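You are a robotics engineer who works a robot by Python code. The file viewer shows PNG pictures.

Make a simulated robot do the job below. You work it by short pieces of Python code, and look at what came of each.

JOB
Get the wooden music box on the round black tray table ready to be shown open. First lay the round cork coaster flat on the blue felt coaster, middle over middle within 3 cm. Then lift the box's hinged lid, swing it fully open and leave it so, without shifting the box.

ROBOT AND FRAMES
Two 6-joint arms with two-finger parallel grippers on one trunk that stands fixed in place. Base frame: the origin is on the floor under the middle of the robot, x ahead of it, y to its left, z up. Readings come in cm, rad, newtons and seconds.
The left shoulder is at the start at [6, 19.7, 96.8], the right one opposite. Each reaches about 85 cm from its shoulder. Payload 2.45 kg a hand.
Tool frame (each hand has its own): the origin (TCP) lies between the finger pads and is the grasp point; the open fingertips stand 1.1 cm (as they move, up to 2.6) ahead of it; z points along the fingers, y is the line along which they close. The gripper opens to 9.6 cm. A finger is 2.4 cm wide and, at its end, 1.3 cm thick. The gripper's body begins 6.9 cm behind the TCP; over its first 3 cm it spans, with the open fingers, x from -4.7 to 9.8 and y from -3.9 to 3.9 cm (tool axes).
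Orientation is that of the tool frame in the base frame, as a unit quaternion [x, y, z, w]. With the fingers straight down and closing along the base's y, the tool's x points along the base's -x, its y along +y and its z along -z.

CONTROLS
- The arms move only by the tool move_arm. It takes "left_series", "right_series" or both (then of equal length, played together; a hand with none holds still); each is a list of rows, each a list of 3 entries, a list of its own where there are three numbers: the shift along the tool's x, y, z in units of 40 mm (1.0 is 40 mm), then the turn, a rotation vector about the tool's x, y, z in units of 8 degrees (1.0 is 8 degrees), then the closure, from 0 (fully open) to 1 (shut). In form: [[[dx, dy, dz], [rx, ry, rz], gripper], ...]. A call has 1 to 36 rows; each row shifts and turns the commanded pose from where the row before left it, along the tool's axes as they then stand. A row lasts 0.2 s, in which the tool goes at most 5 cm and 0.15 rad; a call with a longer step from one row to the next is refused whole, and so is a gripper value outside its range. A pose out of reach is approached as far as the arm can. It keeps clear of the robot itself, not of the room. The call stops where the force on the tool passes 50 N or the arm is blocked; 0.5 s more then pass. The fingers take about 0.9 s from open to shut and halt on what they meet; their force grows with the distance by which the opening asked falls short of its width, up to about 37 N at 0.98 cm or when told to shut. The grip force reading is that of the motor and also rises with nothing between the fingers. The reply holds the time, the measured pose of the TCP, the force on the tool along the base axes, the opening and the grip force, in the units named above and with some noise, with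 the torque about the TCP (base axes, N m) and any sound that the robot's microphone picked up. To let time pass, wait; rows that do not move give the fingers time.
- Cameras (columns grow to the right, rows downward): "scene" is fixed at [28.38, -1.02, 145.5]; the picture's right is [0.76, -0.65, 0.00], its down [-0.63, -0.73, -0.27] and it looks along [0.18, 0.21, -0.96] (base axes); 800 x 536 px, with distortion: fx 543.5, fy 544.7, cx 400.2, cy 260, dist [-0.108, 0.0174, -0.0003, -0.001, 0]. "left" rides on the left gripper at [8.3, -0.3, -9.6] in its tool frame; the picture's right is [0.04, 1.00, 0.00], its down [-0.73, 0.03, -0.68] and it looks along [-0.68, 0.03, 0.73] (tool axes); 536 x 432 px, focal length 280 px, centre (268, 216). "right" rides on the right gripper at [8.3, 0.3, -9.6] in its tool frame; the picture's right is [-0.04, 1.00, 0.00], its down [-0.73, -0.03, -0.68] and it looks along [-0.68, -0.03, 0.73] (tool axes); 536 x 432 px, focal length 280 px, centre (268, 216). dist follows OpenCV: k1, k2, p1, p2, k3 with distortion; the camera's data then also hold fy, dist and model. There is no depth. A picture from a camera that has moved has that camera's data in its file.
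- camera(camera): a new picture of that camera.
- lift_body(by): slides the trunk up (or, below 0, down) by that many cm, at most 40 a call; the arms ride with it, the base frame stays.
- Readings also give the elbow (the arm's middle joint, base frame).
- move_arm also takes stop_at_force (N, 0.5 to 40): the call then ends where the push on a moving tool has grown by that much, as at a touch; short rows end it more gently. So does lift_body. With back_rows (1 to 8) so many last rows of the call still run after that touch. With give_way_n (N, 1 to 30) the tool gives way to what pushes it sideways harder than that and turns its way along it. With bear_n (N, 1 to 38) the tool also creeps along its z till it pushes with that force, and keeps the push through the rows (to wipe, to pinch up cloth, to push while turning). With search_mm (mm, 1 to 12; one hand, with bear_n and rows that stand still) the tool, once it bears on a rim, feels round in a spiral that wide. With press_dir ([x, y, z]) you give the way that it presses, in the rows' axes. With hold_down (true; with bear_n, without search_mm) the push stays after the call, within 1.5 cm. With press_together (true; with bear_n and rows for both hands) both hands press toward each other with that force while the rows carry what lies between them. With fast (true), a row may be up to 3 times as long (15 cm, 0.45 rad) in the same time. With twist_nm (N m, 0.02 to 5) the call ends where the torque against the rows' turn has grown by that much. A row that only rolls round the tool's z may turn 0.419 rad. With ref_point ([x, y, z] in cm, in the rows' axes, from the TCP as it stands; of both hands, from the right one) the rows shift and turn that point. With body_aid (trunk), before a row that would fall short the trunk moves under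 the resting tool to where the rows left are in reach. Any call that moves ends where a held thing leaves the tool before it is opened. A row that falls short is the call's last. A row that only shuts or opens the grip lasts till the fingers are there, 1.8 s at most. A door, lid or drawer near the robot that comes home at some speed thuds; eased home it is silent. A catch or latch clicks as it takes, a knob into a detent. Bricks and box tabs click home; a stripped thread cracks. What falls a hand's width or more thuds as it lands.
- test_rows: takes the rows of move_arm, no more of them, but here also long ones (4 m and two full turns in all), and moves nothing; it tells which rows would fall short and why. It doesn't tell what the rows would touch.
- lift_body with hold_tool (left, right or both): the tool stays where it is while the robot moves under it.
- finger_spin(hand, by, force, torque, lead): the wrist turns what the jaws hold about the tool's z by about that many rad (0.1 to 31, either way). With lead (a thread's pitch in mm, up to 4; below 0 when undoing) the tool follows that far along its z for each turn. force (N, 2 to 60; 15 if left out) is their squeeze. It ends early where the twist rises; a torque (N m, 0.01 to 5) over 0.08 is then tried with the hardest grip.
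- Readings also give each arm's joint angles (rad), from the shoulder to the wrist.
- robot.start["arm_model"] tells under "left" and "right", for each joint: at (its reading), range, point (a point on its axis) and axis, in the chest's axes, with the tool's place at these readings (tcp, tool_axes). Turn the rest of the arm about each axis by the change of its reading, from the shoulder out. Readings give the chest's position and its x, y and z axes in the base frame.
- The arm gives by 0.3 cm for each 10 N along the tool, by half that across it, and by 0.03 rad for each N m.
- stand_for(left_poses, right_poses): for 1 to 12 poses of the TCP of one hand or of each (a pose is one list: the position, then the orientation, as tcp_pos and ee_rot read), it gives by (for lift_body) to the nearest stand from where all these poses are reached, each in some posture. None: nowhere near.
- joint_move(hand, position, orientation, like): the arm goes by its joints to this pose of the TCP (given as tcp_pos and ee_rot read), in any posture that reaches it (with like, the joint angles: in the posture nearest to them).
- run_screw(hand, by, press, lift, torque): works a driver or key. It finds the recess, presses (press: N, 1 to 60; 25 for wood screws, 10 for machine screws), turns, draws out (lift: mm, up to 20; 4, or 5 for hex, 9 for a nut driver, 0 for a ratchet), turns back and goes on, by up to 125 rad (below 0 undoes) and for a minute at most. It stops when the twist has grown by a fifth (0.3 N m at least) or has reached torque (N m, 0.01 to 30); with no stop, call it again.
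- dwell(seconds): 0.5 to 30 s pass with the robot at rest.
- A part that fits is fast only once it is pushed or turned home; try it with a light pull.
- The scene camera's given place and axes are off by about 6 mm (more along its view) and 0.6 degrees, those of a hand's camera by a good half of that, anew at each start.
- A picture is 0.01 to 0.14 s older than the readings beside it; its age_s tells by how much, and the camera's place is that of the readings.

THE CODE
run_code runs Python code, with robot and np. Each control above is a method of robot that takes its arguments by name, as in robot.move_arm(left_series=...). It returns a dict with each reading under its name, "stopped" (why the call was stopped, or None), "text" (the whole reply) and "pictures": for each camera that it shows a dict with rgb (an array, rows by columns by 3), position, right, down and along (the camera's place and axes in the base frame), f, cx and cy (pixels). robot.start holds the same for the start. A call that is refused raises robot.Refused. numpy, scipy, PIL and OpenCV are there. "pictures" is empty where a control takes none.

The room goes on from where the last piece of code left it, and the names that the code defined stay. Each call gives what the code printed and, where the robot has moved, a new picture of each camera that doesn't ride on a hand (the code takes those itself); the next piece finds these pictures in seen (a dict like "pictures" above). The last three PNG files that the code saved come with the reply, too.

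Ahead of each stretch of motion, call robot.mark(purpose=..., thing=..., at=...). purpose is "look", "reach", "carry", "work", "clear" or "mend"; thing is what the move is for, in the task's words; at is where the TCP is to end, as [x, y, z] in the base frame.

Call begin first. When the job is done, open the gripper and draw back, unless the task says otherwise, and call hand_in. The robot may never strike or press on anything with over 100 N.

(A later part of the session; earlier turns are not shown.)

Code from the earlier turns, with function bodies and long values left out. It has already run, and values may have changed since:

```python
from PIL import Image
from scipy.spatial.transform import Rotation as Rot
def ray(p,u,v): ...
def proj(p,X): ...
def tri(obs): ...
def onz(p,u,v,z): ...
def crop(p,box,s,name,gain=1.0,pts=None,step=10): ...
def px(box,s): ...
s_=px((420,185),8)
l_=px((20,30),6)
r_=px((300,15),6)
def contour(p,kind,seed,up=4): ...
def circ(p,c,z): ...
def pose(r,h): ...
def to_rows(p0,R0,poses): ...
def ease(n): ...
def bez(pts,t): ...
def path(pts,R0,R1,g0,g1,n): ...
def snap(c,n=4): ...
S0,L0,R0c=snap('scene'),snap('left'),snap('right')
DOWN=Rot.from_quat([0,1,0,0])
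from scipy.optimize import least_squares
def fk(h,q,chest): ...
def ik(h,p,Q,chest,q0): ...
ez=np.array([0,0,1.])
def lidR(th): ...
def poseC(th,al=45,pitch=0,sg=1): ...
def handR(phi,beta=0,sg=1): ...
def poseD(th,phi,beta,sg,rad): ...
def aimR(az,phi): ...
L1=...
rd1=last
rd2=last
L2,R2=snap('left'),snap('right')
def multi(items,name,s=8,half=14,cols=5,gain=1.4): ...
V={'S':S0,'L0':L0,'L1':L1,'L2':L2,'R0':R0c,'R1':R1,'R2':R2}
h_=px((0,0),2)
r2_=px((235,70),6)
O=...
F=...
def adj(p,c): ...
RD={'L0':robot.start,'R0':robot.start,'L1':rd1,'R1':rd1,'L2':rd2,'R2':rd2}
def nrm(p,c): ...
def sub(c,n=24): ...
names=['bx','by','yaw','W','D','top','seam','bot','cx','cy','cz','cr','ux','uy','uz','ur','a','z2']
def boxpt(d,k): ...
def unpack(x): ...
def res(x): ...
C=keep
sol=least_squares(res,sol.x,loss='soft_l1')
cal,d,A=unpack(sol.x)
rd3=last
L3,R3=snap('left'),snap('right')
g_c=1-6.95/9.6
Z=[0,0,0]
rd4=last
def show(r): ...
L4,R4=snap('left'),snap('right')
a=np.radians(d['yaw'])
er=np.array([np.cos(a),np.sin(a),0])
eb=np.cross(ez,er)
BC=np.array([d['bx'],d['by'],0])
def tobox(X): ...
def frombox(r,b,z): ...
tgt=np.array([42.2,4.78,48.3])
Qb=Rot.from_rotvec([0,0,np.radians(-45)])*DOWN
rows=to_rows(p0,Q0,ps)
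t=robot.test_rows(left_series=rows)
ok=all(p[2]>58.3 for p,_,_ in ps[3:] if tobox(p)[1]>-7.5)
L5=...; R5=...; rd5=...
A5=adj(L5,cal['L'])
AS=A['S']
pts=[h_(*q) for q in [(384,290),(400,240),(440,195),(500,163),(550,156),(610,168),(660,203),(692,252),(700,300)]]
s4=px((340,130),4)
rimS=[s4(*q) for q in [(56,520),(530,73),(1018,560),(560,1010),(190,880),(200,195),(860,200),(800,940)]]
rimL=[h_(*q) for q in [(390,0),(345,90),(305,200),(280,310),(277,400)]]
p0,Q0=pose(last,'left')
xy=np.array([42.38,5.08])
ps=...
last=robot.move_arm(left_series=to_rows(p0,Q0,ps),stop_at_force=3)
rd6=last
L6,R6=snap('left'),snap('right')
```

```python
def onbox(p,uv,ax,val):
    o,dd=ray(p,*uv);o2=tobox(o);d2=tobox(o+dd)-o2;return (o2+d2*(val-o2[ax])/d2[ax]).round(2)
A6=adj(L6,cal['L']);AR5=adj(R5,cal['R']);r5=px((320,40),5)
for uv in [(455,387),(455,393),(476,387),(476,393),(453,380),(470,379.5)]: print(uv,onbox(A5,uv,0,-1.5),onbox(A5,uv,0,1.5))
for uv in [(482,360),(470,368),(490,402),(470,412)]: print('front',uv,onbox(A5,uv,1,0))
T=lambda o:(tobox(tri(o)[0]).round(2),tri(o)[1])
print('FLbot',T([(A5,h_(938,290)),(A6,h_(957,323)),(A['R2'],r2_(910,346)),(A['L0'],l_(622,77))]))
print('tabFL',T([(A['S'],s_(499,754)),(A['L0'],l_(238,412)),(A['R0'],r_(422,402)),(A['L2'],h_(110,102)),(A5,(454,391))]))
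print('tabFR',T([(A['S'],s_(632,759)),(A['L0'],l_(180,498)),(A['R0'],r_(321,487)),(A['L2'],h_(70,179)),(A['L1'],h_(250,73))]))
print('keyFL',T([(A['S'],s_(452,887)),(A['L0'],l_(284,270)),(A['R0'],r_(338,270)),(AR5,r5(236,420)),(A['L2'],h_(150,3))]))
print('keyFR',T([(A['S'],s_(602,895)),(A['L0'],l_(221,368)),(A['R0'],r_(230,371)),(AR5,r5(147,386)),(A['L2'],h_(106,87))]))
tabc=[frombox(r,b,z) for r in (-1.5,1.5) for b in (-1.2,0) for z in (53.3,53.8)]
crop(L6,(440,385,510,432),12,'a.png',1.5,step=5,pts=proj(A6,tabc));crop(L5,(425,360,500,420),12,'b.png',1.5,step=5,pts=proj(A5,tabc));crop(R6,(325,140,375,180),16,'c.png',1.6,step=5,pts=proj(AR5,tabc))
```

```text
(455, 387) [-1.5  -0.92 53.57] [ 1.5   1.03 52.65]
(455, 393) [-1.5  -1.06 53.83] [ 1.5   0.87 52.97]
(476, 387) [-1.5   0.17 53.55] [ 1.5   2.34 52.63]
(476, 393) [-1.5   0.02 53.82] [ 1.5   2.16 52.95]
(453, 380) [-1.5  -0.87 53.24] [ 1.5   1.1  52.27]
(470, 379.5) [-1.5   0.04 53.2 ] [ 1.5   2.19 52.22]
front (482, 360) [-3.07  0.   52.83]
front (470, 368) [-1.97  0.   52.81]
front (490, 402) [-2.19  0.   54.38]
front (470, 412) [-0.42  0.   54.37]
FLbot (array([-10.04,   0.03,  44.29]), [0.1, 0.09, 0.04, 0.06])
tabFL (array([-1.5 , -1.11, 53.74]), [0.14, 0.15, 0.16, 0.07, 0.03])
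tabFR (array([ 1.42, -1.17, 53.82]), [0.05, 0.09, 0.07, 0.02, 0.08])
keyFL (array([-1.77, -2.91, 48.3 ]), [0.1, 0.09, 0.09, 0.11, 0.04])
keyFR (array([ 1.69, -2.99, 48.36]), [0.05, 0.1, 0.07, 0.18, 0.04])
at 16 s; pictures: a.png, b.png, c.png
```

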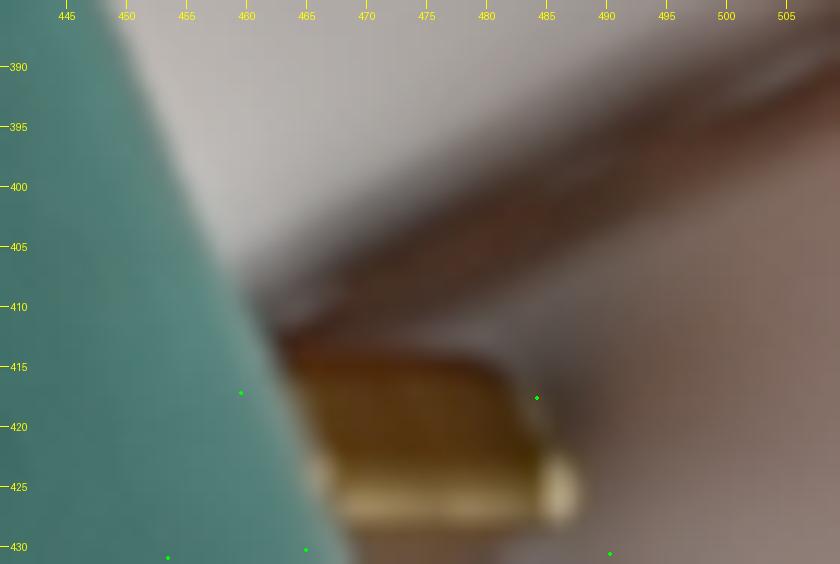

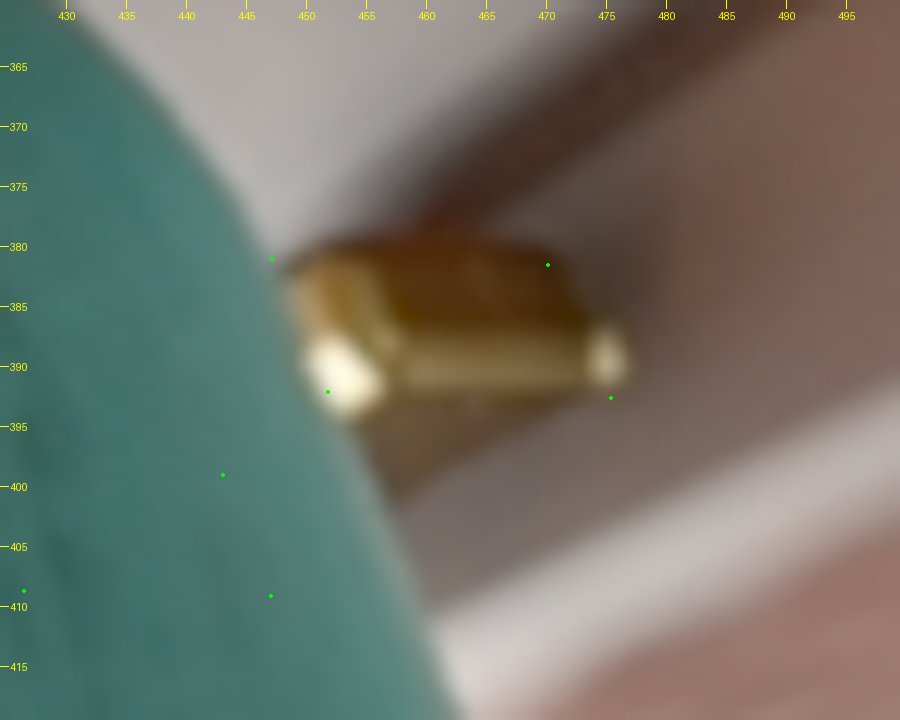

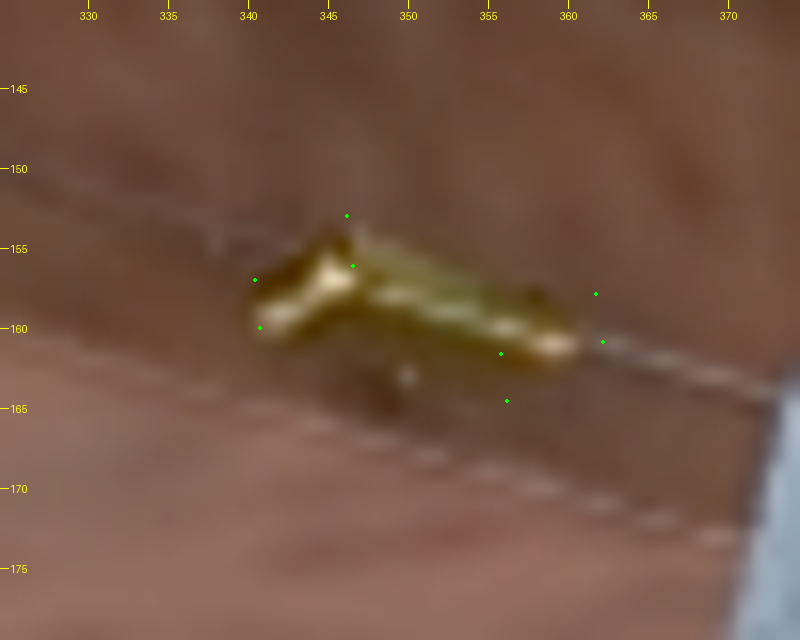

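```python
def tipz(w): return np.interp(w,[0,2,3.2,4.5,6,7.57,8.86,9.61],[2.55,2.62,2.6,2.5,2.28,1.92,1.49,1.1])
def gw(w): return float(np.clip(1-(w-.05)/9.6,0,1))
BETA=12
def tcp_from_T(Tb,phi,w,side=-1):
    Q=handR(phi,BETA,1);return frombox(*Tb)-Q.apply([0,side*w/2,tipz(w)]),Q,gw(w)
def handpts(p,Q,g):
    w=(1-g)*9.6+.05;zt=tipz(w);P_=[]
    for s in (-1,1):
        for x in (-1.2,0,1.2):
            for dy,dz in [(0,0),(.6,0),(1.3,0),(0,-.5),(0,-1),(0,-1.5),(0,-2),(0,-3),(0,-4),(1.8,-2),(2.6,-3.7)]: P_.append([x,s*(w/2+dy),zt+dz])
    for x in np.linspace(-4.7,9.8,6):
        for y in (-3.9,0,3.9):
            for z in (-6.9,-10): P_.append([x,y,z])
    return tobox(p+Q.apply(P_))
def sdf(Pn,lo,hi):
    q=np.maximum(np.array(lo)-Pn,Pn-np.array(hi));return (np.linalg.norm(np.maximum(q,0),axis=1)+np.minimum(q.max(1),0)).min()
HB,HZ=12.8,52.8
def tolid(Pn,th):
    t=np.radians(th);b=Pn[:,1]-HB;z=Pn[:,2]-HZ
    return np.c_[Pn[:,0],HB+b*np.cos(t)-z*np.sin(t),HZ+b*np.sin(t)+z*np.cos(t)]
def fromlid(r,b,z,th): return tolid(np.array([[r,b,z]],float),-th)[0]
def clear(ps,th=0):
    Pn=handpts(*ps);Pl=tolid(Pn,th)
    return dict(body=sdf(Pn,[-9.9,0,44.3],[9.9,12.8,52.8]),key=sdf(Pn,[-1.8,-3,47.8],[1.8,0,48.4]),lid=sdf(Pl,[-9.9,0,52.8],[9.9,12.8,54.45]),tab=sdf(Pl,[-1.5,-1.15,53.2],[1.5,0,53.85]),low=Pn[:,2].min()-45.3)
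p0,Q0=pose(last,'left');g_o=gw(8.2)
hook=tcp_from_T([0,-.45,52.45],30,3.2)
pre=(hook[0]-hook[1].apply([0,0,1.8]),hook[1],hook[2])
pts=[p0,p0+[0,0,8],pre[0]-pre[1].apply([0,0,4]),pre[0]]
pp=path(pts,Q0,Q0,0,0,20);rv=(Q0.inv()*pre[1]).as_rotvec()
e=np.r_[np.zeros(3),ease(16),1];eg=np.r_[np.zeros(5),ease(12),np.ones(3)]
ps1=[(p0,Q0,g_o)]+[(q[0],Q0*Rot.from_rotvec(rv*a),g_o+(pre[2]-g_o)*b) for q,a,b in zip(pp,e,eg)]
for q in ps1+[hook]: print(tobox(q[0]).round(1),round(q[2],2),{k:round(float(v),2) for k,v in clear(q).items()})
rows1=to_rows(p0,Q0,ps1);print(max(np.linalg.norm(r[1])*8 for r in rows1))
def phi_of(th): return np.interp(th,[0,12,30,60,90,105,130],[30,39,50,64,76,79,79])
def swing(th,s,w):
    phi=phi_of(th);psi=np.radians(phi-th)
    n=min(.4-(s+1.15)*np.tan(psi), -max(s,0)*np.tan(psi) if s>0 else 9, 0 if s>0 else .4)
    return tcp_from_T(fromlid(0,s,52.8+n,th),phi,w)
sw=[swing(th,np.interp(th,[10,28],[-.45,1.5]),np.interp(th,[40,70],[3.2,2.6])) for th in [0,10,20,30,45,60,75,90,105,115]]
print(robot.test_rows(left_series=to_rows(p0,Q0,ps1+[hook]+sw))['text'])
```

```text
[ -8.6 -10.6  46.8] 0.15 {'body': 3.89, 'key': 5.67, 'lid': 5.55, 'tab': 6.04, 'low': -0.17}
[ -8.6 -10.6  47. ] 0.15 {'body': 3.89, 'key': 5.68, 'lid': 5.46, 'tab': 6.04, 'low': -0.05}
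[ -8.6 -10.6  47.3] 0.15 {'body': 3.88, 'key': 5.71, 'lid': 5.22, 'tab': 6.05, 'low': 0.3}
[ -8.5 -10.6  47.9] 0.15 {'body': 3.87, 'key': 5.78, 'lid': 4.86, 'tab': 6.08, 'low': 0.84}
[ -8.5 -10.5  48.6] 0.15 {'body': 3.85, 'key': 5.72, 'lid': 4.41, 'tab': 6.26, 'low': 1.49}
[ -8.3 -10.4  49.4] 0.15 {'body': 3.83, 'key': 5.63, 'lid': 3.99, 'tab': 6.4, 'low': 2.16}
[ -8.1 -10.3  50.4] 0.16 {'body': 3.86, 'key': 5.37, 'lid': 3.85, 'tab': 6.02, 'low': 2.8}
[ -7.7 -10.1  51.4] 0.19 {'body': 4.19, 'key': 5.3, 'lid': 3.94, 'tab': 5.77, 'low': 3.39}
[-7.3 -9.8 52.4] 0.23 {'body': 4.42, 'key': 5.48, 'lid': 4.19, 'tab': 5.56, 'low': 3.95}
[-6.7 -9.4 53.4] 0.29 {'body': 4.18, 'key': 5.89, 'lid': 4.18, 'tab': 4.86, 'low': 4.52}
[-6.  -8.9 54.3] 0.35 {'body': 4.06, 'key': 6.3, 'lid': 3.87, 'tab': 4.12, 'low': 5.05}
[-5.2 -8.3 55.1] 0.41 {'body': 4.15, 'key': 6.69, 'lid': 3.55, 'tab': 3.58, 'low': 5.58}
[-4.4 -7.7 55.7] 0.48 {'body': 4.34, 'key': 6.86, 'lid': 3.38, 'tab': 3.34, 'low': 6.09}
[-3.5 -7.  56.1] 0.54 {'body': 4.48, 'key': 6.17, 'lid': 3.28, 'tab': 3.3, 'low': 6.53}
[-2.8 -6.3 56.4] 0.59 {'body': 4.35, 'key': 5.46, 'lid': 3.21, 'tab': 3.1, 'low': 6.9}
[-2.1 -5.5 56.6] 0.63 {'body': 4.09, 'key': 4.8, 'lid': 2.87, 'tab': 2.8, 'low': 7.14}
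[-1.6 -4.8 56.5] 0.66 {'body': 3.63, 'key': 4.34, 'lid': 2.43, 'tab': 2.53, 'low': 7.21}
[-1.2 -4.2 56.4] 0.67 {'body': 2.85, 'key': 4.06, 'lid': 2.05, 'tab': 1.65, 'low': 7.13}
[-1.  -3.8 56.2] 0.67 {'body': 2.27, 'key': 3.88, 'lid': 1.79, 'tab': 1.06, 'low': 6.98}
[-0.9 -3.5 56. ] 0.67 {'body': 1.92, 'key': 3.74, 'lid': 1.61, 'tab': 0.71, 'low': 6.84}
[-0.9 -3.4 56. ] 0.67 {'body': 1.8, 'key': 3.68, 'lid': 1.54, 'tab': 0.61, 'low': 6.78}
[-0.5 -1.9 55.1] 0.67 {'body': 0.23, 'key': 2.8, 'lid': 0.53, 'tab': 0.3, 'low': 5.9}
5.69309399241255
left hand would fall short: row 16, 17, 18, 19 (row 16: the arm would meet the robot's body; short by 1.0 cm and 0.087 rad; another posture of the arm reaches the last pose; with body_aid the robot looks for a place from which the rows are in reach)
at 16 s; pictures: scene
```

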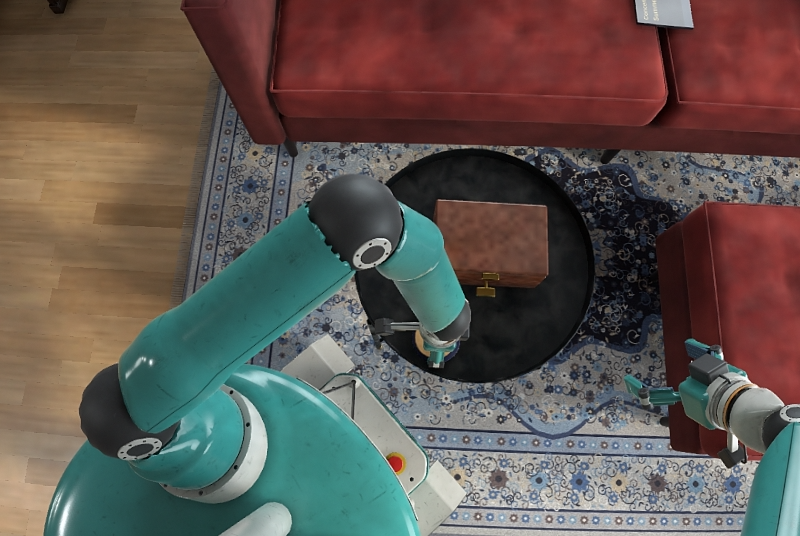

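```python
def plan1(PH,W0):
    hook=tcp_from_T([0,-.47,53.2-.68*np.tan(np.radians(PH))-.35],PH,W0)
    pre=(hook[0]-hook[1].apply([0,0,1.5]),hook[1],hook[2])
    pts=[p0,p0+[0,0,8],pre[0]-pre[1].apply([0,0,3]),pre[0]]
    pp=path(pts,Q0,Q0,0,0,19);rv=(Q0.inv()*pre[1]).as_rotvec()
    e=np.r_[np.zeros(4),ease(15)];eg=np.r_[np.zeros(5),ease(11),np.ones(3)]
    return [(p0,Q0,g_o)]+[(q[0],Q0*Rot.from_rotvec(rv*a),g_o+(pre[2]-g_o)*b) for q,a,b in zip(pp,e,eg)],hook
for PH,BETA in [(30,12),(33,12),(36,12),(33,15),(36,15)]:
    ps1,hook=plan1(PH,3.7)
    print(PH,BETA,robot.test_rows(left_series=to_rows(p0,Q0,ps1+[hook]))['text'],{k:round(min(clear(q)[k] for q in ps1),2) for k in ['body','key','lid','tab']},clear(hook))
```

```text
30 12 left hand would fall short: row 18, 19 (row 18: the arm would meet the robot's body; short by 0.4 cm and 0.052 rad; another posture of the arm reaches the last pose; with body_aid the robot looks for a place from which the rows are in reach) {'body': np.float64(1.55), 'key': np.float64(3.54), 'lid': np.float64(1.52), 'tab': np.float64(0.4)} {'body': np.float64(0.2539318328096547), 'key': np.float64(2.806821777540627), 'lid': np.float64(0.5318767802577954), 'tab': np.float64(0.30363999543036874), 'low': np.float64(5.906821777540628)}
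33 12 every row is in reach {'body': np.float64(1.52), 'key': np.float64(3.58), 'lid': np.float64(1.49), 'tab': np.float64(0.36)} {'body': np.float64(0.2607567010152545), 'key': np.float64(2.7822469111102563), 'lid': np.float64(0.5884136574839927), 'tab': np.float64(0.2944566558328475), 'low': np.float64(5.882246911110258)}
36 12 every row is in reach {'body': np.float64(1.48), 'key': np.float64(3.62), 'lid': np.float64(1.46), 'tab': np.float64(0.33)} {'body': np.float64(0.26815509055903775), 'key': np.float64(2.7575800774986803), 'lid': np.float64(0.6465906297680297), 'tab': np.float64(0.29123078902892463), 'low': np.float64(5.857580077498682)}
33 15 every row is in reach {'body': np.float64(1.44), 'key': np.float64(3.54), 'lid': np.float64(1.42), 'tab': np.float64(0.33)} {'body': np.float64(0.20952330133853003), 'key': np.float64(2.748975552334869), 'lid': np.float64(0.5986180876247803), 'tab': np.float64(0.29567417124915696), 'low': np.float64(5.8489755523348705)}
36 15 every row is in reach {'body': np.float64(1.41), 'key': np.float64(3.57), 'lid': np.float64(1.39), 'tab': np.float64(0.3)} {'body': np.float64(0.2187331928529943), 'key': np.float64(2.721672967000508), 'lid': np.float64(0.6465906297680336), 'tab': np.float64(0.29432878649307626), 'low': np.float64(5.821672967000509)}
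at 16 s; pictures: scene
```

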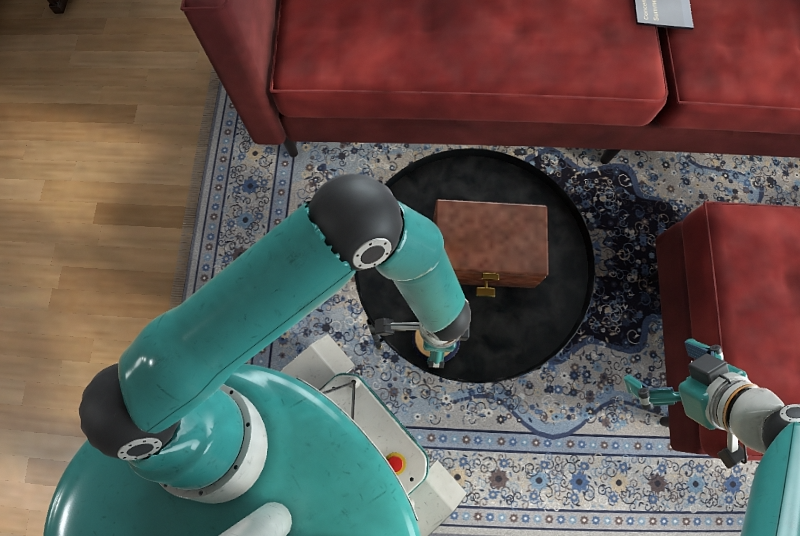

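```python
PH,BETA,W0=35,12,3.7
hook=tcp_from_T([0,-.47,53.2-.68*np.tan(np.radians(PH))-.35],PH,W0)
pre=(hook[0]-hook[1].apply([0,0,1.7])-[0,0,.25],hook[1],hook[2])
pp=path([p0,p0+[0,0,8],pre[0]-pre[1].apply([0,0,3]),pre[0]],Q0,Q0,0,0,19);rv=(Q0.inv()*pre[1]).as_rotvec()
e=np.r_[np.zeros(4),ease(15)];eg=np.r_[np.zeros(5),ease(11),np.ones(3)]
ps1=[(q[0],Q0*Rot.from_rotvec(rv*a),g_o+(pre[2]-g_o)*b) for q,a,b in zip(pp,e,eg)]
t=robot.test_rows(left_series=to_rows(p0,Q0,ps1))['text'];print(t)
if 'every row is in reach' in t:
    robot.mark(purpose='clear',thing='round cork coaster',at=p0.tolist())
    last=robot.move_arm(left_series=[[Z,Z,g_o]]);show(last)
    if last['left_width']>8.0 and last['stopped'] is None:
        p0,Q0=pose(last,'left')
        robot.mark(purpose='reach',thing="music box's hinged lid",at=hook[0].round(1).tolist())
        last=robot.move_arm(left_series=to_rows(p0,Q0,ps1));show(last);rd7=last
        L7,R7=snap('left'),snap('right')
        p,Q=pose(last,'left');w=last['left_width']
        tips=p+Q.apply([[sx*1.18,sy*w/2,tipz(w)] for sx in (-1,1) for sy in (-1,1)]);print(tobox(tips),p-pre[0],np.degrees((Q*pre[1].inv()).as_rotvec()))
        tabc=[frombox(r,b,z) for r in (-1.5,1.5) for b in (-1.15,0) for z in (53.2,53.85)]
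        crop(L7,(170,90,370,250),6,'l.png',1.4,pts=proj(adj(L7,cal['L']),np.r_[tips,tabc]));crop(R7,(300,40,500,220),6,'r.png',1.4,pts=proj(adj(R7,cal['R']),tips))
```

```text
every row is in reach
None {'time_s': 16.9, 'left_tcp_pos': [42.43, 4.99, 46.8], 'left_ee_rot': [0.382, 0.924, -0.001, 0.001], 'left_ft_force': [-0.6, -0.8, 0.4], 'left_moment': [0.02, 0.0, 0.03], 'left_width': 8.15, 'left_gripper_force': 0.1, 'left_joint angles': [-0.236, 1.175, 0.0, 1.911, -1.194, 0.361, 0.635]} []
None {'time_s': 21.1, 'left_tcp_pos': [53.24, 4.88, 56.04], 'left_ee_rot': [0.381, 0.797, 0.389, 0.26], 'left_ft_force': [0.6, 0.3, 0.7], 'left_moment': [0.04, 0.01, 0.05], 'left_width': 3.74, 'left_gripper_force': 0.1, 'left_joint angles': [-0.51, 1.278, 0.0, 1.887, -1.95, 1.185, 1.412]} []
[[ 0.923 -2.104 53.211]
 [ 0.925  0.043 56.273]
 [-1.386 -1.705 52.932]
 [-1.384  0.443 55.994]] [ 0.05 -0.13  0.01] [0.025 0.08  0.048]
at 21 s; pictures: scene, l.png, r.png
```

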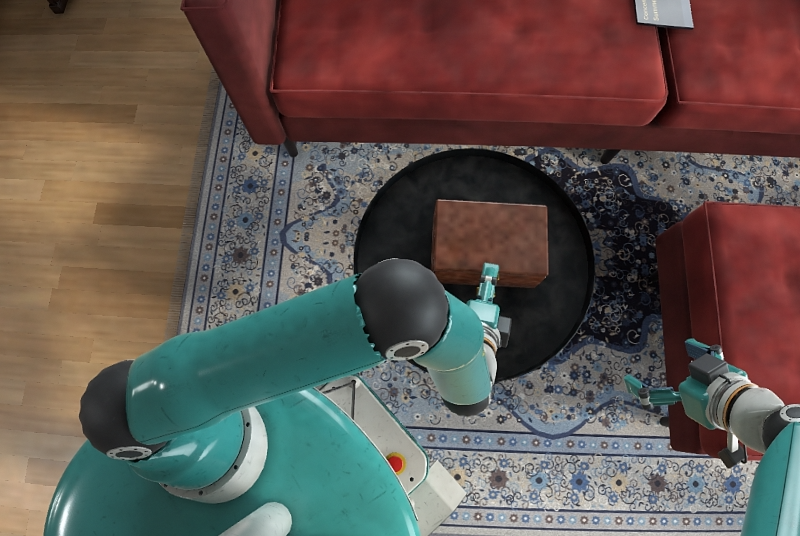

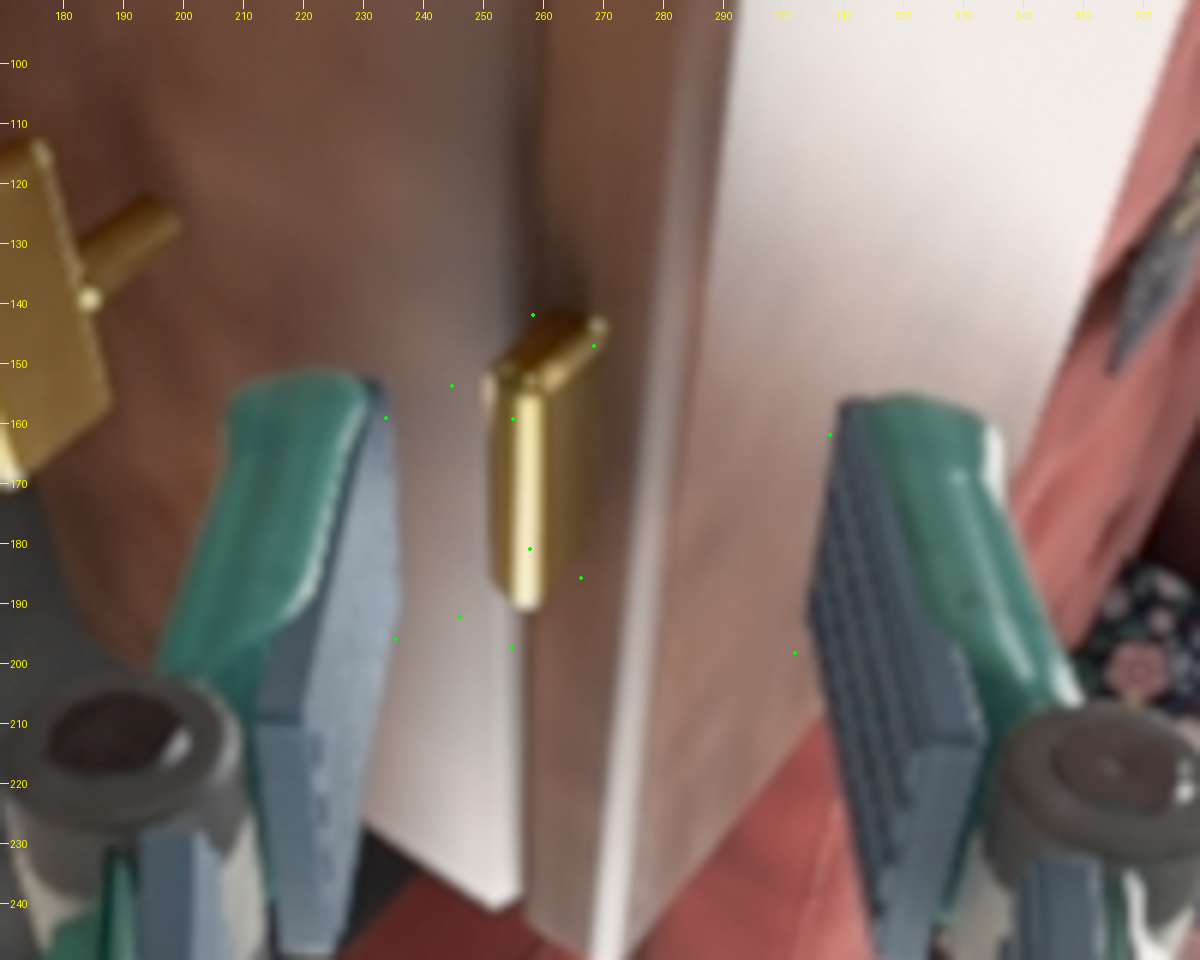

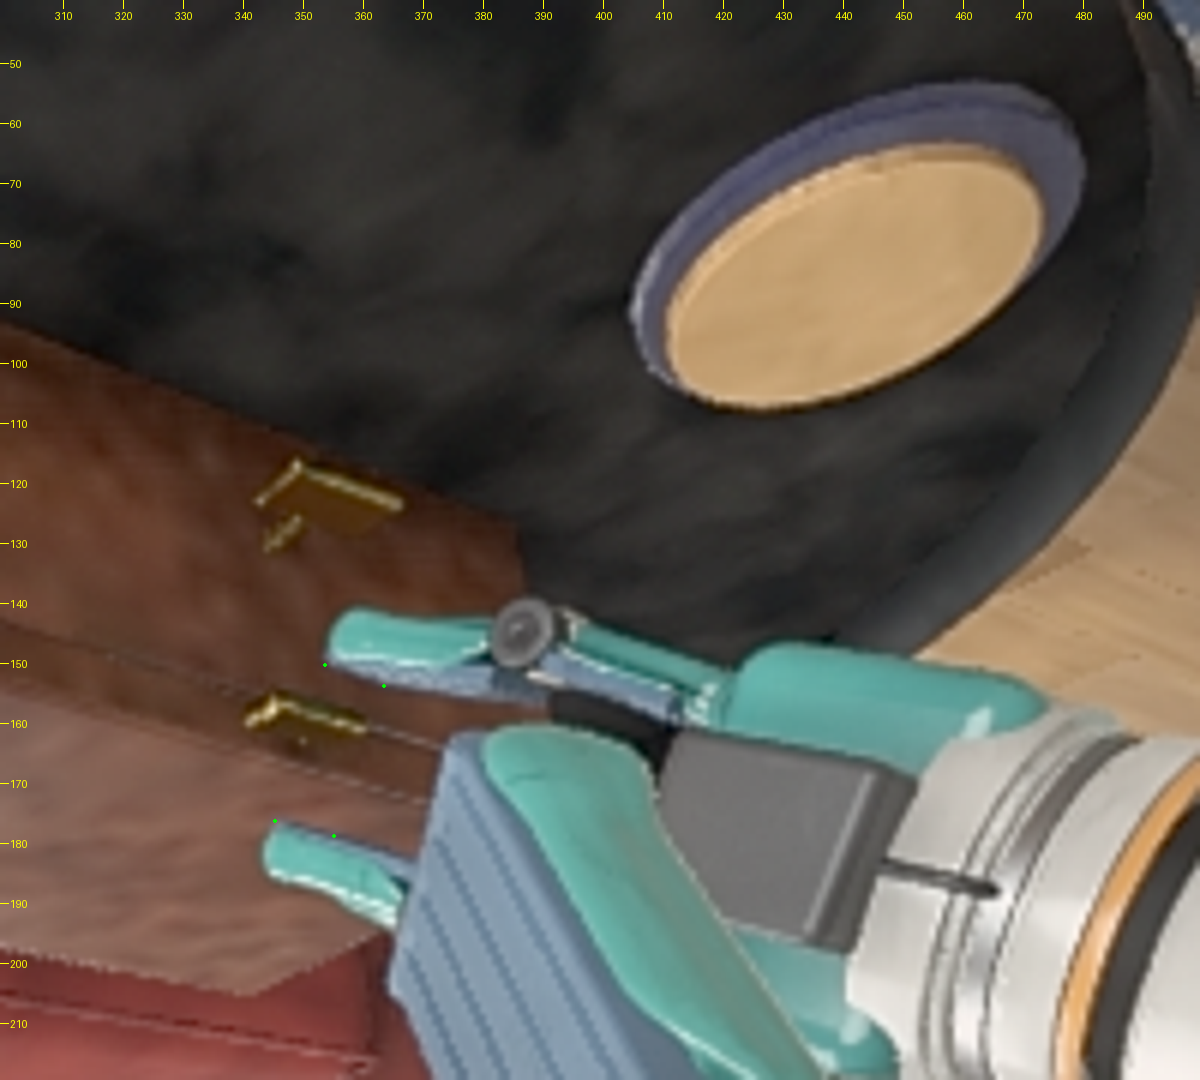

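```python
for Lx,rd in [(L0,robot.start),(L1,rd1),(L2,rd2),(L3,rd3),(L4,rd4),(L5,rd5),(L6,rd6),(L7,rd7)]:
    p,Q=pose(rd,'left');print(Q.inv().apply(Lx['position']-p),Q.inv().apply(Lx['along']),Q.inv().apply(Lx['right']))
    w=rd['left_width'];print('   ',w,proj(adj(Lx,cal['L']),p+Q.apply([[sx*1.18,sy*w/2,tipz(w)] for sx in (1,-1) for sy in (-1,1)])).round(1).tolist())
im=Image.new('RGB',(1072,864));im.paste(Image.fromarray(L7['rgb']).resize((1072,864),Image.BICUBIC));im.save('l.png')
```

```text
[ 8.12  -0.176 -9.7  ] [-0.678  0.028  0.734] [0.042 0.999 0.   ]
    9.61 [[165.1, 166.2], [372.4, 174.4], [174.4, 205.4], [359.0, 212.0]]
[ 8.22  -0.32  -9.766] [-0.68   0.029  0.732] [0.042 0.999 0.   ]
    8.86 [[179.1, 162.4], [364.4, 169.7], [186.7, 200.9], [352.3, 206.8]]
[ 8.251 -0.34  -9.763] [-0.678  0.029  0.734] [ 0.041  0.999 -0.002]
    8.86 [[179.4, 164.0], [364.4, 171.0], [187.0, 202.4], [352.3, 207.9]]
[ 8.339 -0.381 -9.714] [-0.679  0.027  0.733] [0.04  0.999 0.   ]
    8.86 [[181.0, 165.7], [365.7, 172.6], [188.5, 203.7], [353.6, 209.3]]
[ 8.29  -0.181 -9.73 ] [-0.678  0.026  0.734] [0.04  0.999 0.002]
    7.57 [[192.7, 160.6], [347.1, 166.6], [198.7, 198.4], [337.1, 203.3]]
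[ 8.224 -0.216 -9.569] [-0.678  0.026  0.735] [0.041 0.999 0.003]
    7.57 [[192.5, 161.3], [348.8, 167.6], [198.6, 199.4], [338.4, 204.6]]
[ 8.33  -0.19  -9.617] [-0.678  0.026  0.735] [0.04  0.999 0.001]
    7.57 [[192.3, 162.8], [347.4, 168.7], [198.4, 200.5], [337.3, 205.3]]
[ 8.407 -0.238 -9.554] [-0.678  0.027  0.734] [ 0.039  0.999 -0.   ]
    3.74 [[233.8, 159.2], [307.9, 162.0], [235.5, 196.0], [302.1, 198.3]]
at 21 s; pictures: l.png
```

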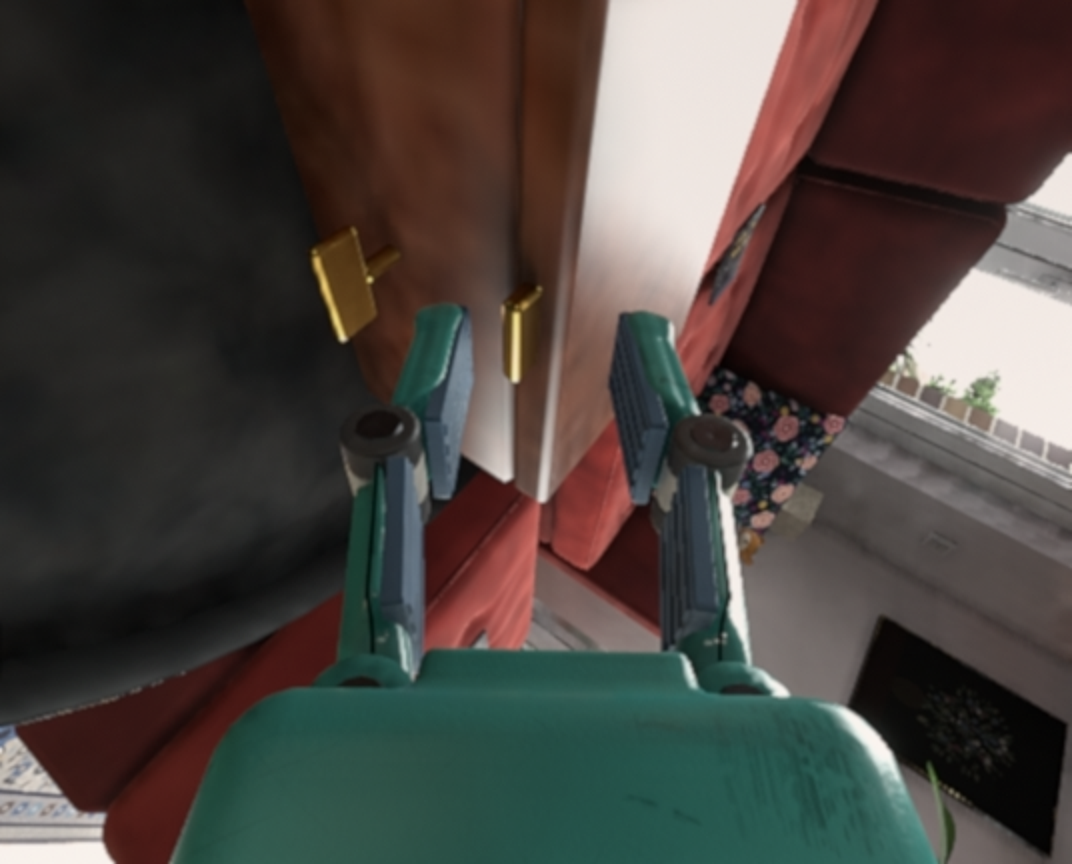

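```python
l7=px((170,90),6);l4=px((120,70),4);r7=px((300,40),6)
V.update(L4=L4,L5=L5,L6=L6,L7=L7);RD.update(L4=rd4,L5=rd5,L6=rd6,L7=rd7)
LV=['L0','L1','L2','L4','L5','L6','L7']
mp=np.mean([pose(RD[k],'left')[1].inv().apply(V[k]['position']-pose(RD[k],'left')[0]) for k in LV],0)
mR=Rot.concatenate([pose(RD[k],'left')[1].inv()*Rot.from_matrix(np.c_[V[k]['right'],V[k]['down'],V[k]['along']]) for k in LV]).mean()
def tool_of(p):
    Q=Rot.from_matrix(np.c_[p['right'],p['down'],p['along']])*mR.inv();return p['position']-Q.apply(mp),Q
O2=O+[('L5','FLbot',h_(938,290)),('L6','FLbot',h_(957,323)),('L7','FRseam',h_(514,484)),('L7','FRtop',h_(543,504))]
F2=[f for f in F if f[0][0]=='L']+[('L7',1,-1,l7(386,380)),('L7',-1,-1,l7(403,600)),('L7',1,1,l7(839,400)),('L7',-1,1,l7(807,615)),('L4',1,-1,l4(302,355)),('L4',1,1,l4(912,380))]
TK=[('S','tFLt',s_(499,754)),('L0','tFLt',l_(238,412)),('L2','tFLt',h_(110,102)),('L5','tFLt',(451,393)),('L7','tFLt',l7(530,397)),
('S','tFRt',s_(632,759)),('L0','tFRt',l_(180,498)),('L2','tFRt',h_(70,179)),('L1','tFRt',h_(250,73)),('L7','tFRt',l7(528,618)),
('L7','tFLb',l7(481,372)),('L7','tFRb',l7(490,590)),('L7','tBLt',l7(612,328)),('L7','tBLb',l7(560,303)),('L5','tBLt',(477,391.5)),('L5','tBLb',(471,379.5)),('L6','tBLt',(488.5,427.5)),('L6','tBLb',(481.5,414))]
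FREE={'kFL':[('S',s_(452,887)),('L0',l_(284,270)),('R0',r_(338,270)),('R2',r5(236,420)),('L2',h_(150,3)),('L7',h_(313,250))],'kFR':[('S',s_(602,895)),('L0',l_(221,368)),('R0',r_(230,371)),('R2',r5(147,386)),('L2',h_(106,87)),('L7',h_(343,343))]}
C2=C+[('L2','c',np.delete(nrm(L2,sub(contour(L2,'cork',(260,135)))),[10,11,12,13,18],0))]
names2=names+['z4','z7','tw','tp','tzt','tzb']
HV=[k for k in V if k!='S']
x1=np.r_[sol.x,1.92,2.6,1.5,1.15,53.85,53.25,frombox(-1.75,-3,48.3),frombox(1.75,-3,48.3),np.zeros(6*len(HV))]
n0=18+len(names2)
def unpack2(x):
    cal={'S':x[:6],'L':x[6:12],'R':x[12:18]};N={k:adj(V[k],x[n0+6+6*i:n0+12+6*i]) for i,k in enumerate(HV)};N['S']=V['S']
    return cal,dict(zip(names2,x[18:n0])),{k:adj(p,cal[k[0]]) for k,p in N.items()},N
def res2(x):
    cal,d,A,N=unpack2(x);r=[x[:6]/.7,x[6:18]/.35,(x[n0+6:].reshape(-1,6)/[.07,.07,.07,.12,.12,.12]).ravel()]
    a=np.radians(d['yaw']);e1=np.array([np.cos(a),np.sin(a),0]);e2=np.cross(ez,e1)
    for c,k,uv in O2: r.append((proj(A[c],boxpt(d,k))-uv)/.8)
    for c,k,uv in TK: r.append((proj(A[c],np.array([d['bx'],d['by'],d['tz'+k[3]]])+e2*(-d['D']/2-(d['tp'] if k[1]=='F' else 0))+e1*d['tw']*(1 if k[2]=='R' else -1))-uv)/1.)
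    for i,k in enumerate(FREE):
        for c,uv in FREE[k]: r.append((proj(A[c],x[n0+3*i:n0+3*i+3])-uv)/1.2)
    for c,sx,sy,uv in F2:
        p,Q=tool_of(N[c]);r.append((proj(A[c],p+Q.apply([sx*d['a'],sy*RD[c]['left_width']/2,d.get('z'+c[1],1.1)]))-uv)/.8)
    for c,kind,n in C2:
        p=A[c];D=n@np.array([p['right'],p['down'],p['along']]);X_,Y_,Z_,Rr=[d[('c' if kind=='c' else 'u')+s] for s in 'xyzr']
        t=(Z_-p['position'][2])/D[:,2];Q=p['position']+D*t[:,None];r.append((np.hypot(Q[:,0]-X_,Q[:,1]-Y_)-Rr)/t*p['f']/1.2)
    p,Q=tool_of(N['L2']);r.append((proj(A['R2'],p+Q.apply([0,-4.43-.7,d['z2']]))-r2_(613,852))/1.)
    p,Q=tool_of(N['L7']);r.append((proj(A['R2'],p+Q.apply([[-d['a'],-1.87,d['z7']],[-d['a'],1.87,d['z7']]]))-[r7(326,664),r7(276,819)]).ravel()/.8)
    for c in LV: r.append((tool_of(N[c])[0]-RD[c]['left_tcp_pos'])/.08)
    return np.concatenate(r)
sol2=least_squares(res2,x1,loss='soft_l1',max_nfev=25);cal2,d2,A2,N2=unpack2(sol2.x)
print(cal2);print({k:round(float(v),2) for k,v in d2.items()});print(np.sqrt(np.mean(sol2.fun**2)),np.abs(sol2.fun).max());print(sol2.x[n0+6:].reshape(-1,6),HV)
d=d2;cal=cal2
a=np.radians(d['yaw']);er=np.array([np.cos(a),np.sin(a),0]);eb=np.cross(ez,er);BC=np.array([d['bx'],d['by'],0])
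p7,Q7=tool_of(N2['L7']);print(p7,last['left_tcp_pos']);print(tobox(p7+Q7.apply([[sx*1.18,sy*1.87,d['z7']] for sx in (-1,1) for sy in (-1,1)])))
```

```text
{'S': array([ 0.189,  0.034,  0.674, -0.022,  0.165,  1.064]), 'L': array([-0.225, -0.061, -0.353, -0.151, -0.049, -0.196]), 'R': array([-0.016,  0.016,  0.197, -0.441, -0.263, -0.177])}
{'bx': 60.41, 'by': 10.91, 'yaw': -44.99, 'W': 19.81, 'D': 12.79, 'top': 54.53, 'seam': 52.88, 'bot': 44.26, 'cx': 58.5, 'cy': 17.52, 'cz': 54.99, 'cr': 3.75, 'ux': 42.3, 'uy': 4.77, 'uz': 44.74, 'ur': 4.45, 'a': 1.17, 'z2': 1.44, 'z4': 1.99, 'z7': 2.63, 'tw': 1.42, 'tp': 1.15, 'tzt': 53.85, 'tzb': 53.32}
0.5584839365868043 3.260441462331869
[[-0.011 -0.075 -0.022  0.089  0.101  0.046]
 [ 0.039 -0.067  0.006  0.075  0.018  0.031]
 [ 0.062  0.008 -0.011 -0.007  0.031 -0.023]
 [-0.003  0.017  0.018 -0.08  -0.021  0.008]
 [-0.024 -0.009 -0.006  0.025 -0.048 -0.03 ]
 [ 0.028 -0.007 -0.004  0.01   0.043  0.003]
 [-0.015 -0.007  0.026  0.004 -0.009 -0.   ]
 [-0.014  0.035  0.013 -0.052 -0.069 -0.023]
 [ 0.042  0.061 -0.03  -0.056  0.054 -0.006]
 [-0.048  0.124 -0.024 -0.11  -0.072 -0.016]] ['L0', 'L1', 'L2', 'R0', 'R1', 'R2', 'L4', 'L5', 'L6', 'L7']
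[53.186  4.891 55.982] [53.24, 4.88, 56.04]
[[ 0.841 -2.135 53.11 ]
 [ 0.846  0.01  56.173]
 [-1.468 -1.734 52.833]
 [-1.463  0.411 55.896]]
at 21 s; pictures: none, as the robot has not moved
```

```python
HZ=52.88
def tipz(w): return np.interp(w,[0,2,3.0,3.74,4.5,6,7.57,8.86,9.61],[2.58,2.67,2.67,2.63,2.56,2.34,1.97,1.46,1.1])
def phi_of(th): return np.interp(th,[0,14,30,60,90,105,130],[35,43,52,65,76,79,79])
def swing(th,s,w):
    phi=phi_of(th);psi=np.radians(phi-th)
    n=min(.42-(s+1.15)*np.tan(psi), -max(s,0)*np.tan(psi) if s>0 else 9, 0 if s>0 else .42)
    return tcp_from_T(fromlid(0,s,52.88+n,th),phi,w)
hook=tcp_from_T([0,-.5,52.55],35,W0)
ps=[(p7+(hook[0]-p7)*f,hook[1],hook[2]) for f in (.2,.55,.85,1)]+[swing(th,-.48,W0) for th in (0,1,2.5,4.3,6.2,8.1,10,12,14)]
for q in ps: print(tobox(q[0]).round(2),round(clear(q)['body'],2))
robot.mark(purpose='work',thing="music box's hinged lid",at=ps[-1][0].round(1).tolist())
last=robot.move_arm(left_series=to_rows(p7,Q7,ps),stop_at_force=5);show(last);rd8=last;cmd=ps[-1];print(cmd[0])
L8,R8=snap('left'),snap('right')
def lidpts(th): return np.array([frombox(*fromlid(r,b,z,th)) for r in (-9.9,9.9) for b in (0,12.8) for z in (52.88,54.53)]+[frombox(*fromlid(r,b,z,th)) for r in (-1.45,1.45) for b in (-1.15,0) for z in (53.3,53.85)])
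bodypts=np.array([frombox(r,b,z) for r in (-9.9,9.9) for b in (0,12.8) for z in (44.26,52.88)])
crop(L8,(130,60,410,280),4,'l.png',1.4,pts=proj(adj(L8,cal['L']),lidpts(14)));crop(R8,(235,70,415,250),6,'r.png',1.4,pts=proj(A2['R2'],np.r_[lidpts(14),bodypts]))
```

```text
[-0.79 -2.69 55.89] 1.44
[-0.69 -2.19 55.74] 0.94
[-0.59 -1.76 55.61] 0.51
[-0.55 -1.55 55.54] 0.3
[-0.55 -1.53 55.82] 0.28
[-0.55 -1.5  56.07] 0.3
[-0.55 -1.44 56.45] 0.55
[-0.55 -1.36 56.89] 0.75
[-0.55 -1.26 57.36] 1.06
[-0.55 -1.15 57.83] 1.27
[-0.55 -1.02 58.29] 1.57
[-0.55 -0.87 58.77] 1.94
[-0.55 -0.7  59.25] 2.35
None {'time_s': 24.1, 'left_tcp_pos': [54.89, 6.27, 59.23], 'left_ee_rot': [0.388, 0.827, 0.328, 0.242], 'left_ft_force': [-0.8, -0.3, -1.9], 'left_moment': [0.0, -0.01, -0.01], 'left_width': 3.74, 'left_gripper_force': 0.2, 'left_joint angles': [-0.452, 1.105, 0.0, 1.922, -1.913, 0.997, 1.285]} []
[55.013  6.284 59.249]
at 24 s; pictures: scene, l.png, r.png
```

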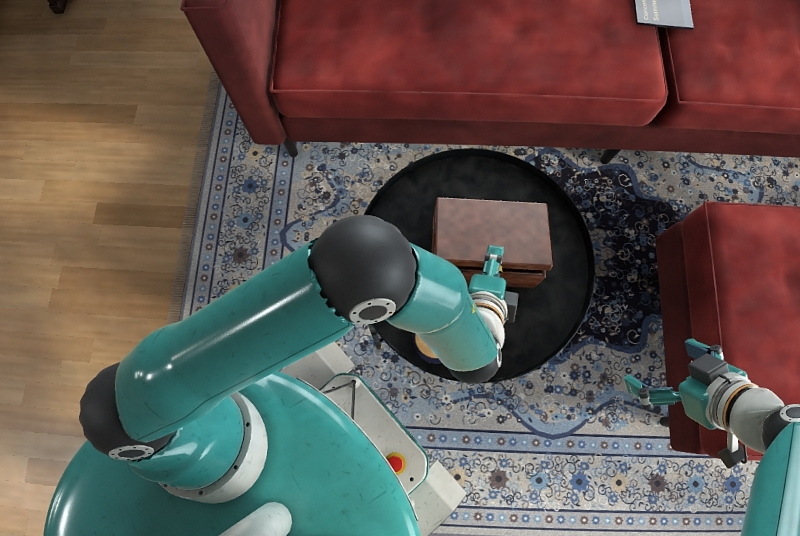

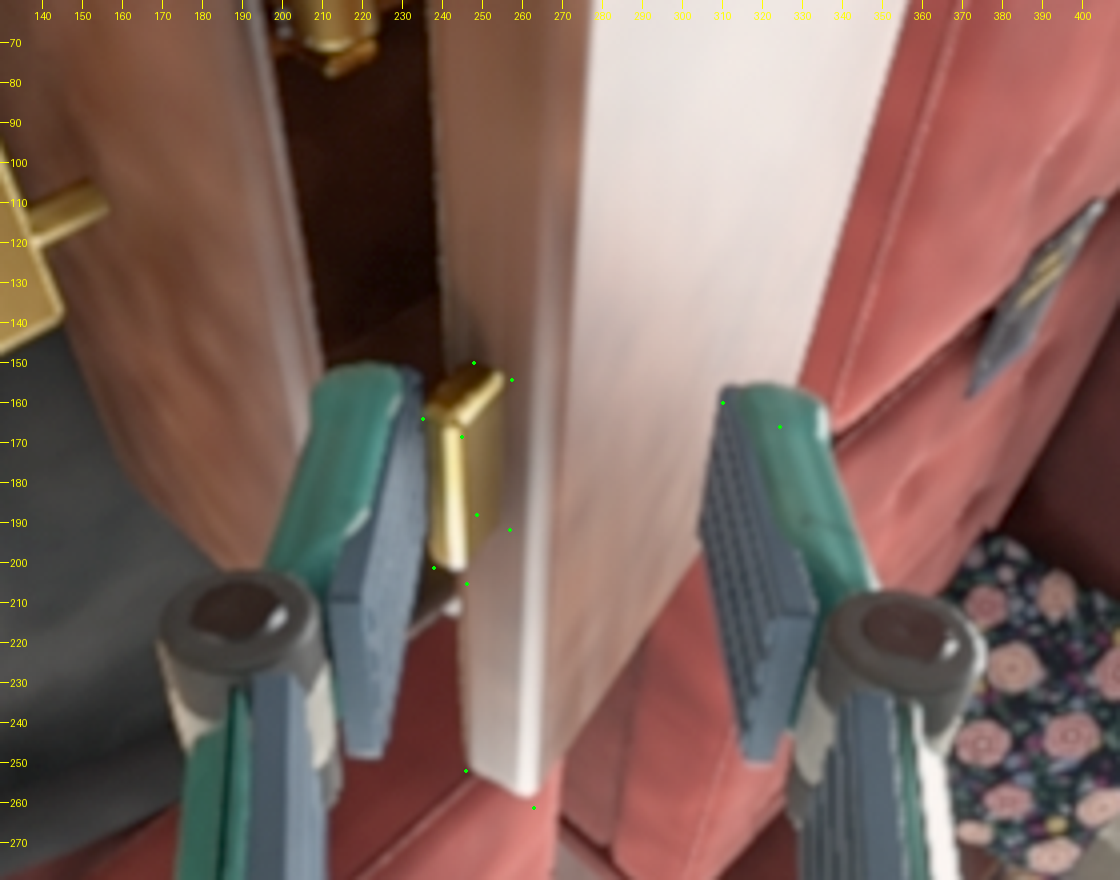

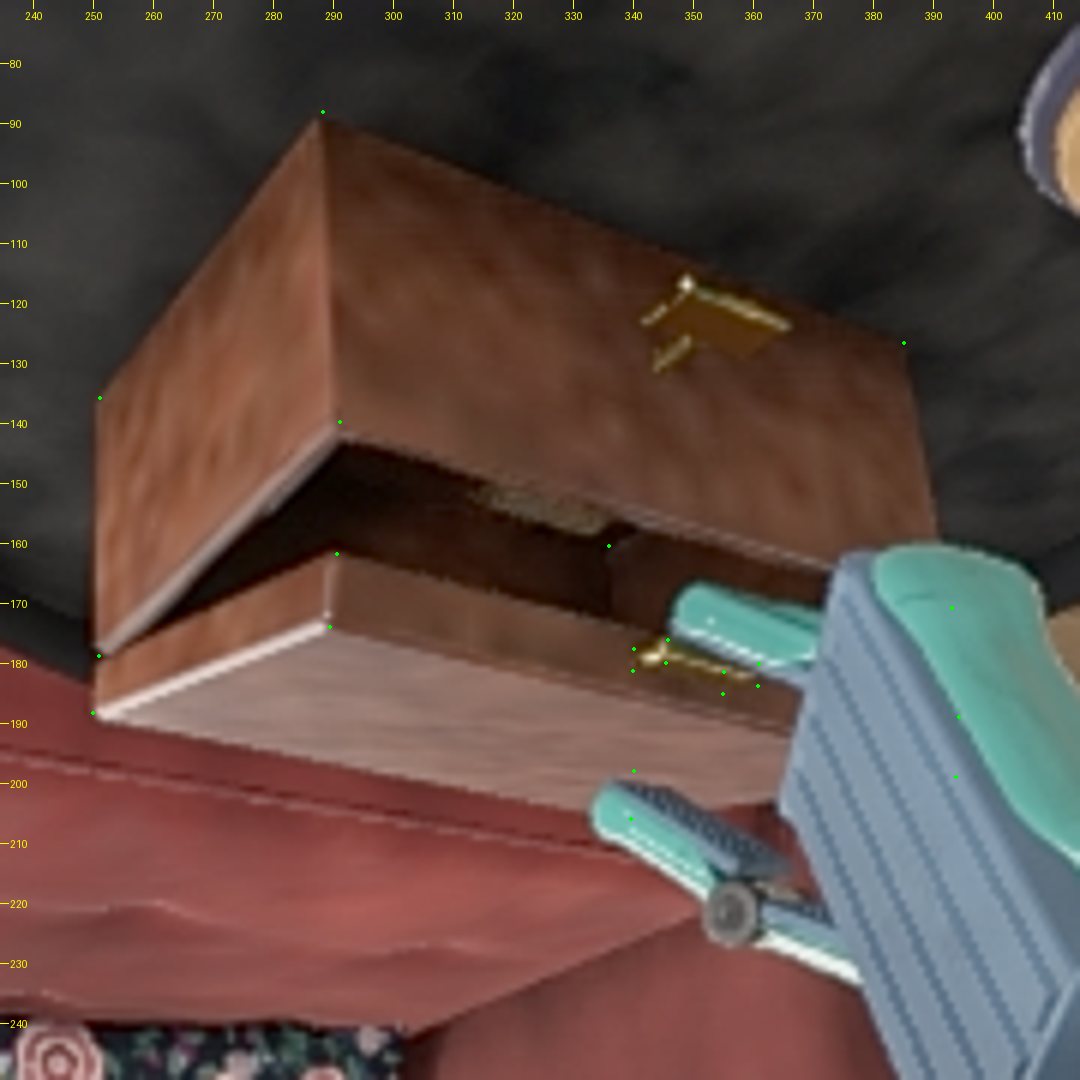

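```python
def phi_of(th): return np.interp(th,[0,14,46,55,62,70,130],[35,43,71,79,81,81,81])
def est(Lx,rd):
    p,Q=tool_of(Lx);p2,Q2=pose(rd,'left');return (p+p2)/2,Rot.concatenate([Q,Q2]).mean()
pe,Qe=est(L8,rd8);print(pe-cmd[0])
ths=14+32*(.6*np.arange(1,11)/10+.4*ease(10))
ps=[swing(th,-.45,W0) for th in ths]
rows=to_rows((cmd[0]+pe)/2,cmd[1],ps)
rest=[swing(th,np.interp(th,[46,55,72],[-.45,.45,1.5]),np.interp(th,[50,72],[3.7,2.6])) for th in [50,55,62,72,82,92,100,105,110,115]]
t=robot.test_rows(left_series=to_rows(cmd[0],cmd[1],ps+rest))['text'];print(t)
if 'every row is in reach' in robot.test_rows(left_series=rows)['text']:
    robot.mark(purpose='work',thing="music box's hinged lid",at=ps[-1][0].round(1).tolist())
    last=robot.move_arm(left_series=rows);show(last);rd9=last;cmd=ps[-1]
    L9,R9=snap('left'),snap('right');pe,Qe=est(L9,rd9);print(pe-cmd[0])
    crop(L9,(130,60,410,280),4,'l.png',1.4,pts=proj(adj(L9,cal['L']),lidpts(46)));crop(R9,(235,70,415,270),5,'r.png',1.4,pts=proj(A2['R2'],np.r_[lidpts(46),bodypts]))
```

```text
[-0.12   0.012 -0.037]
every row is in reach
None {'time_s': 26.6, 'left_tcp_pos': [58.59, 10.1, 65.57], 'left_ee_rot': [0.391, 0.899, 0.11, 0.161], 'left_ft_force': [-0.7, -2.3, -0.3], 'left_moment': [-0.05, 0.03, -0.04], 'left_width': 3.74, 'left_gripper_force': 0.9, 'left_joint angles': [-0.253, 0.819, 0.0, 1.726, -1.072, 0.56, 0.288]} []
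[-0.16   0.075  0.046]
at 27 s; pictures: scene, l.png, r.png
```

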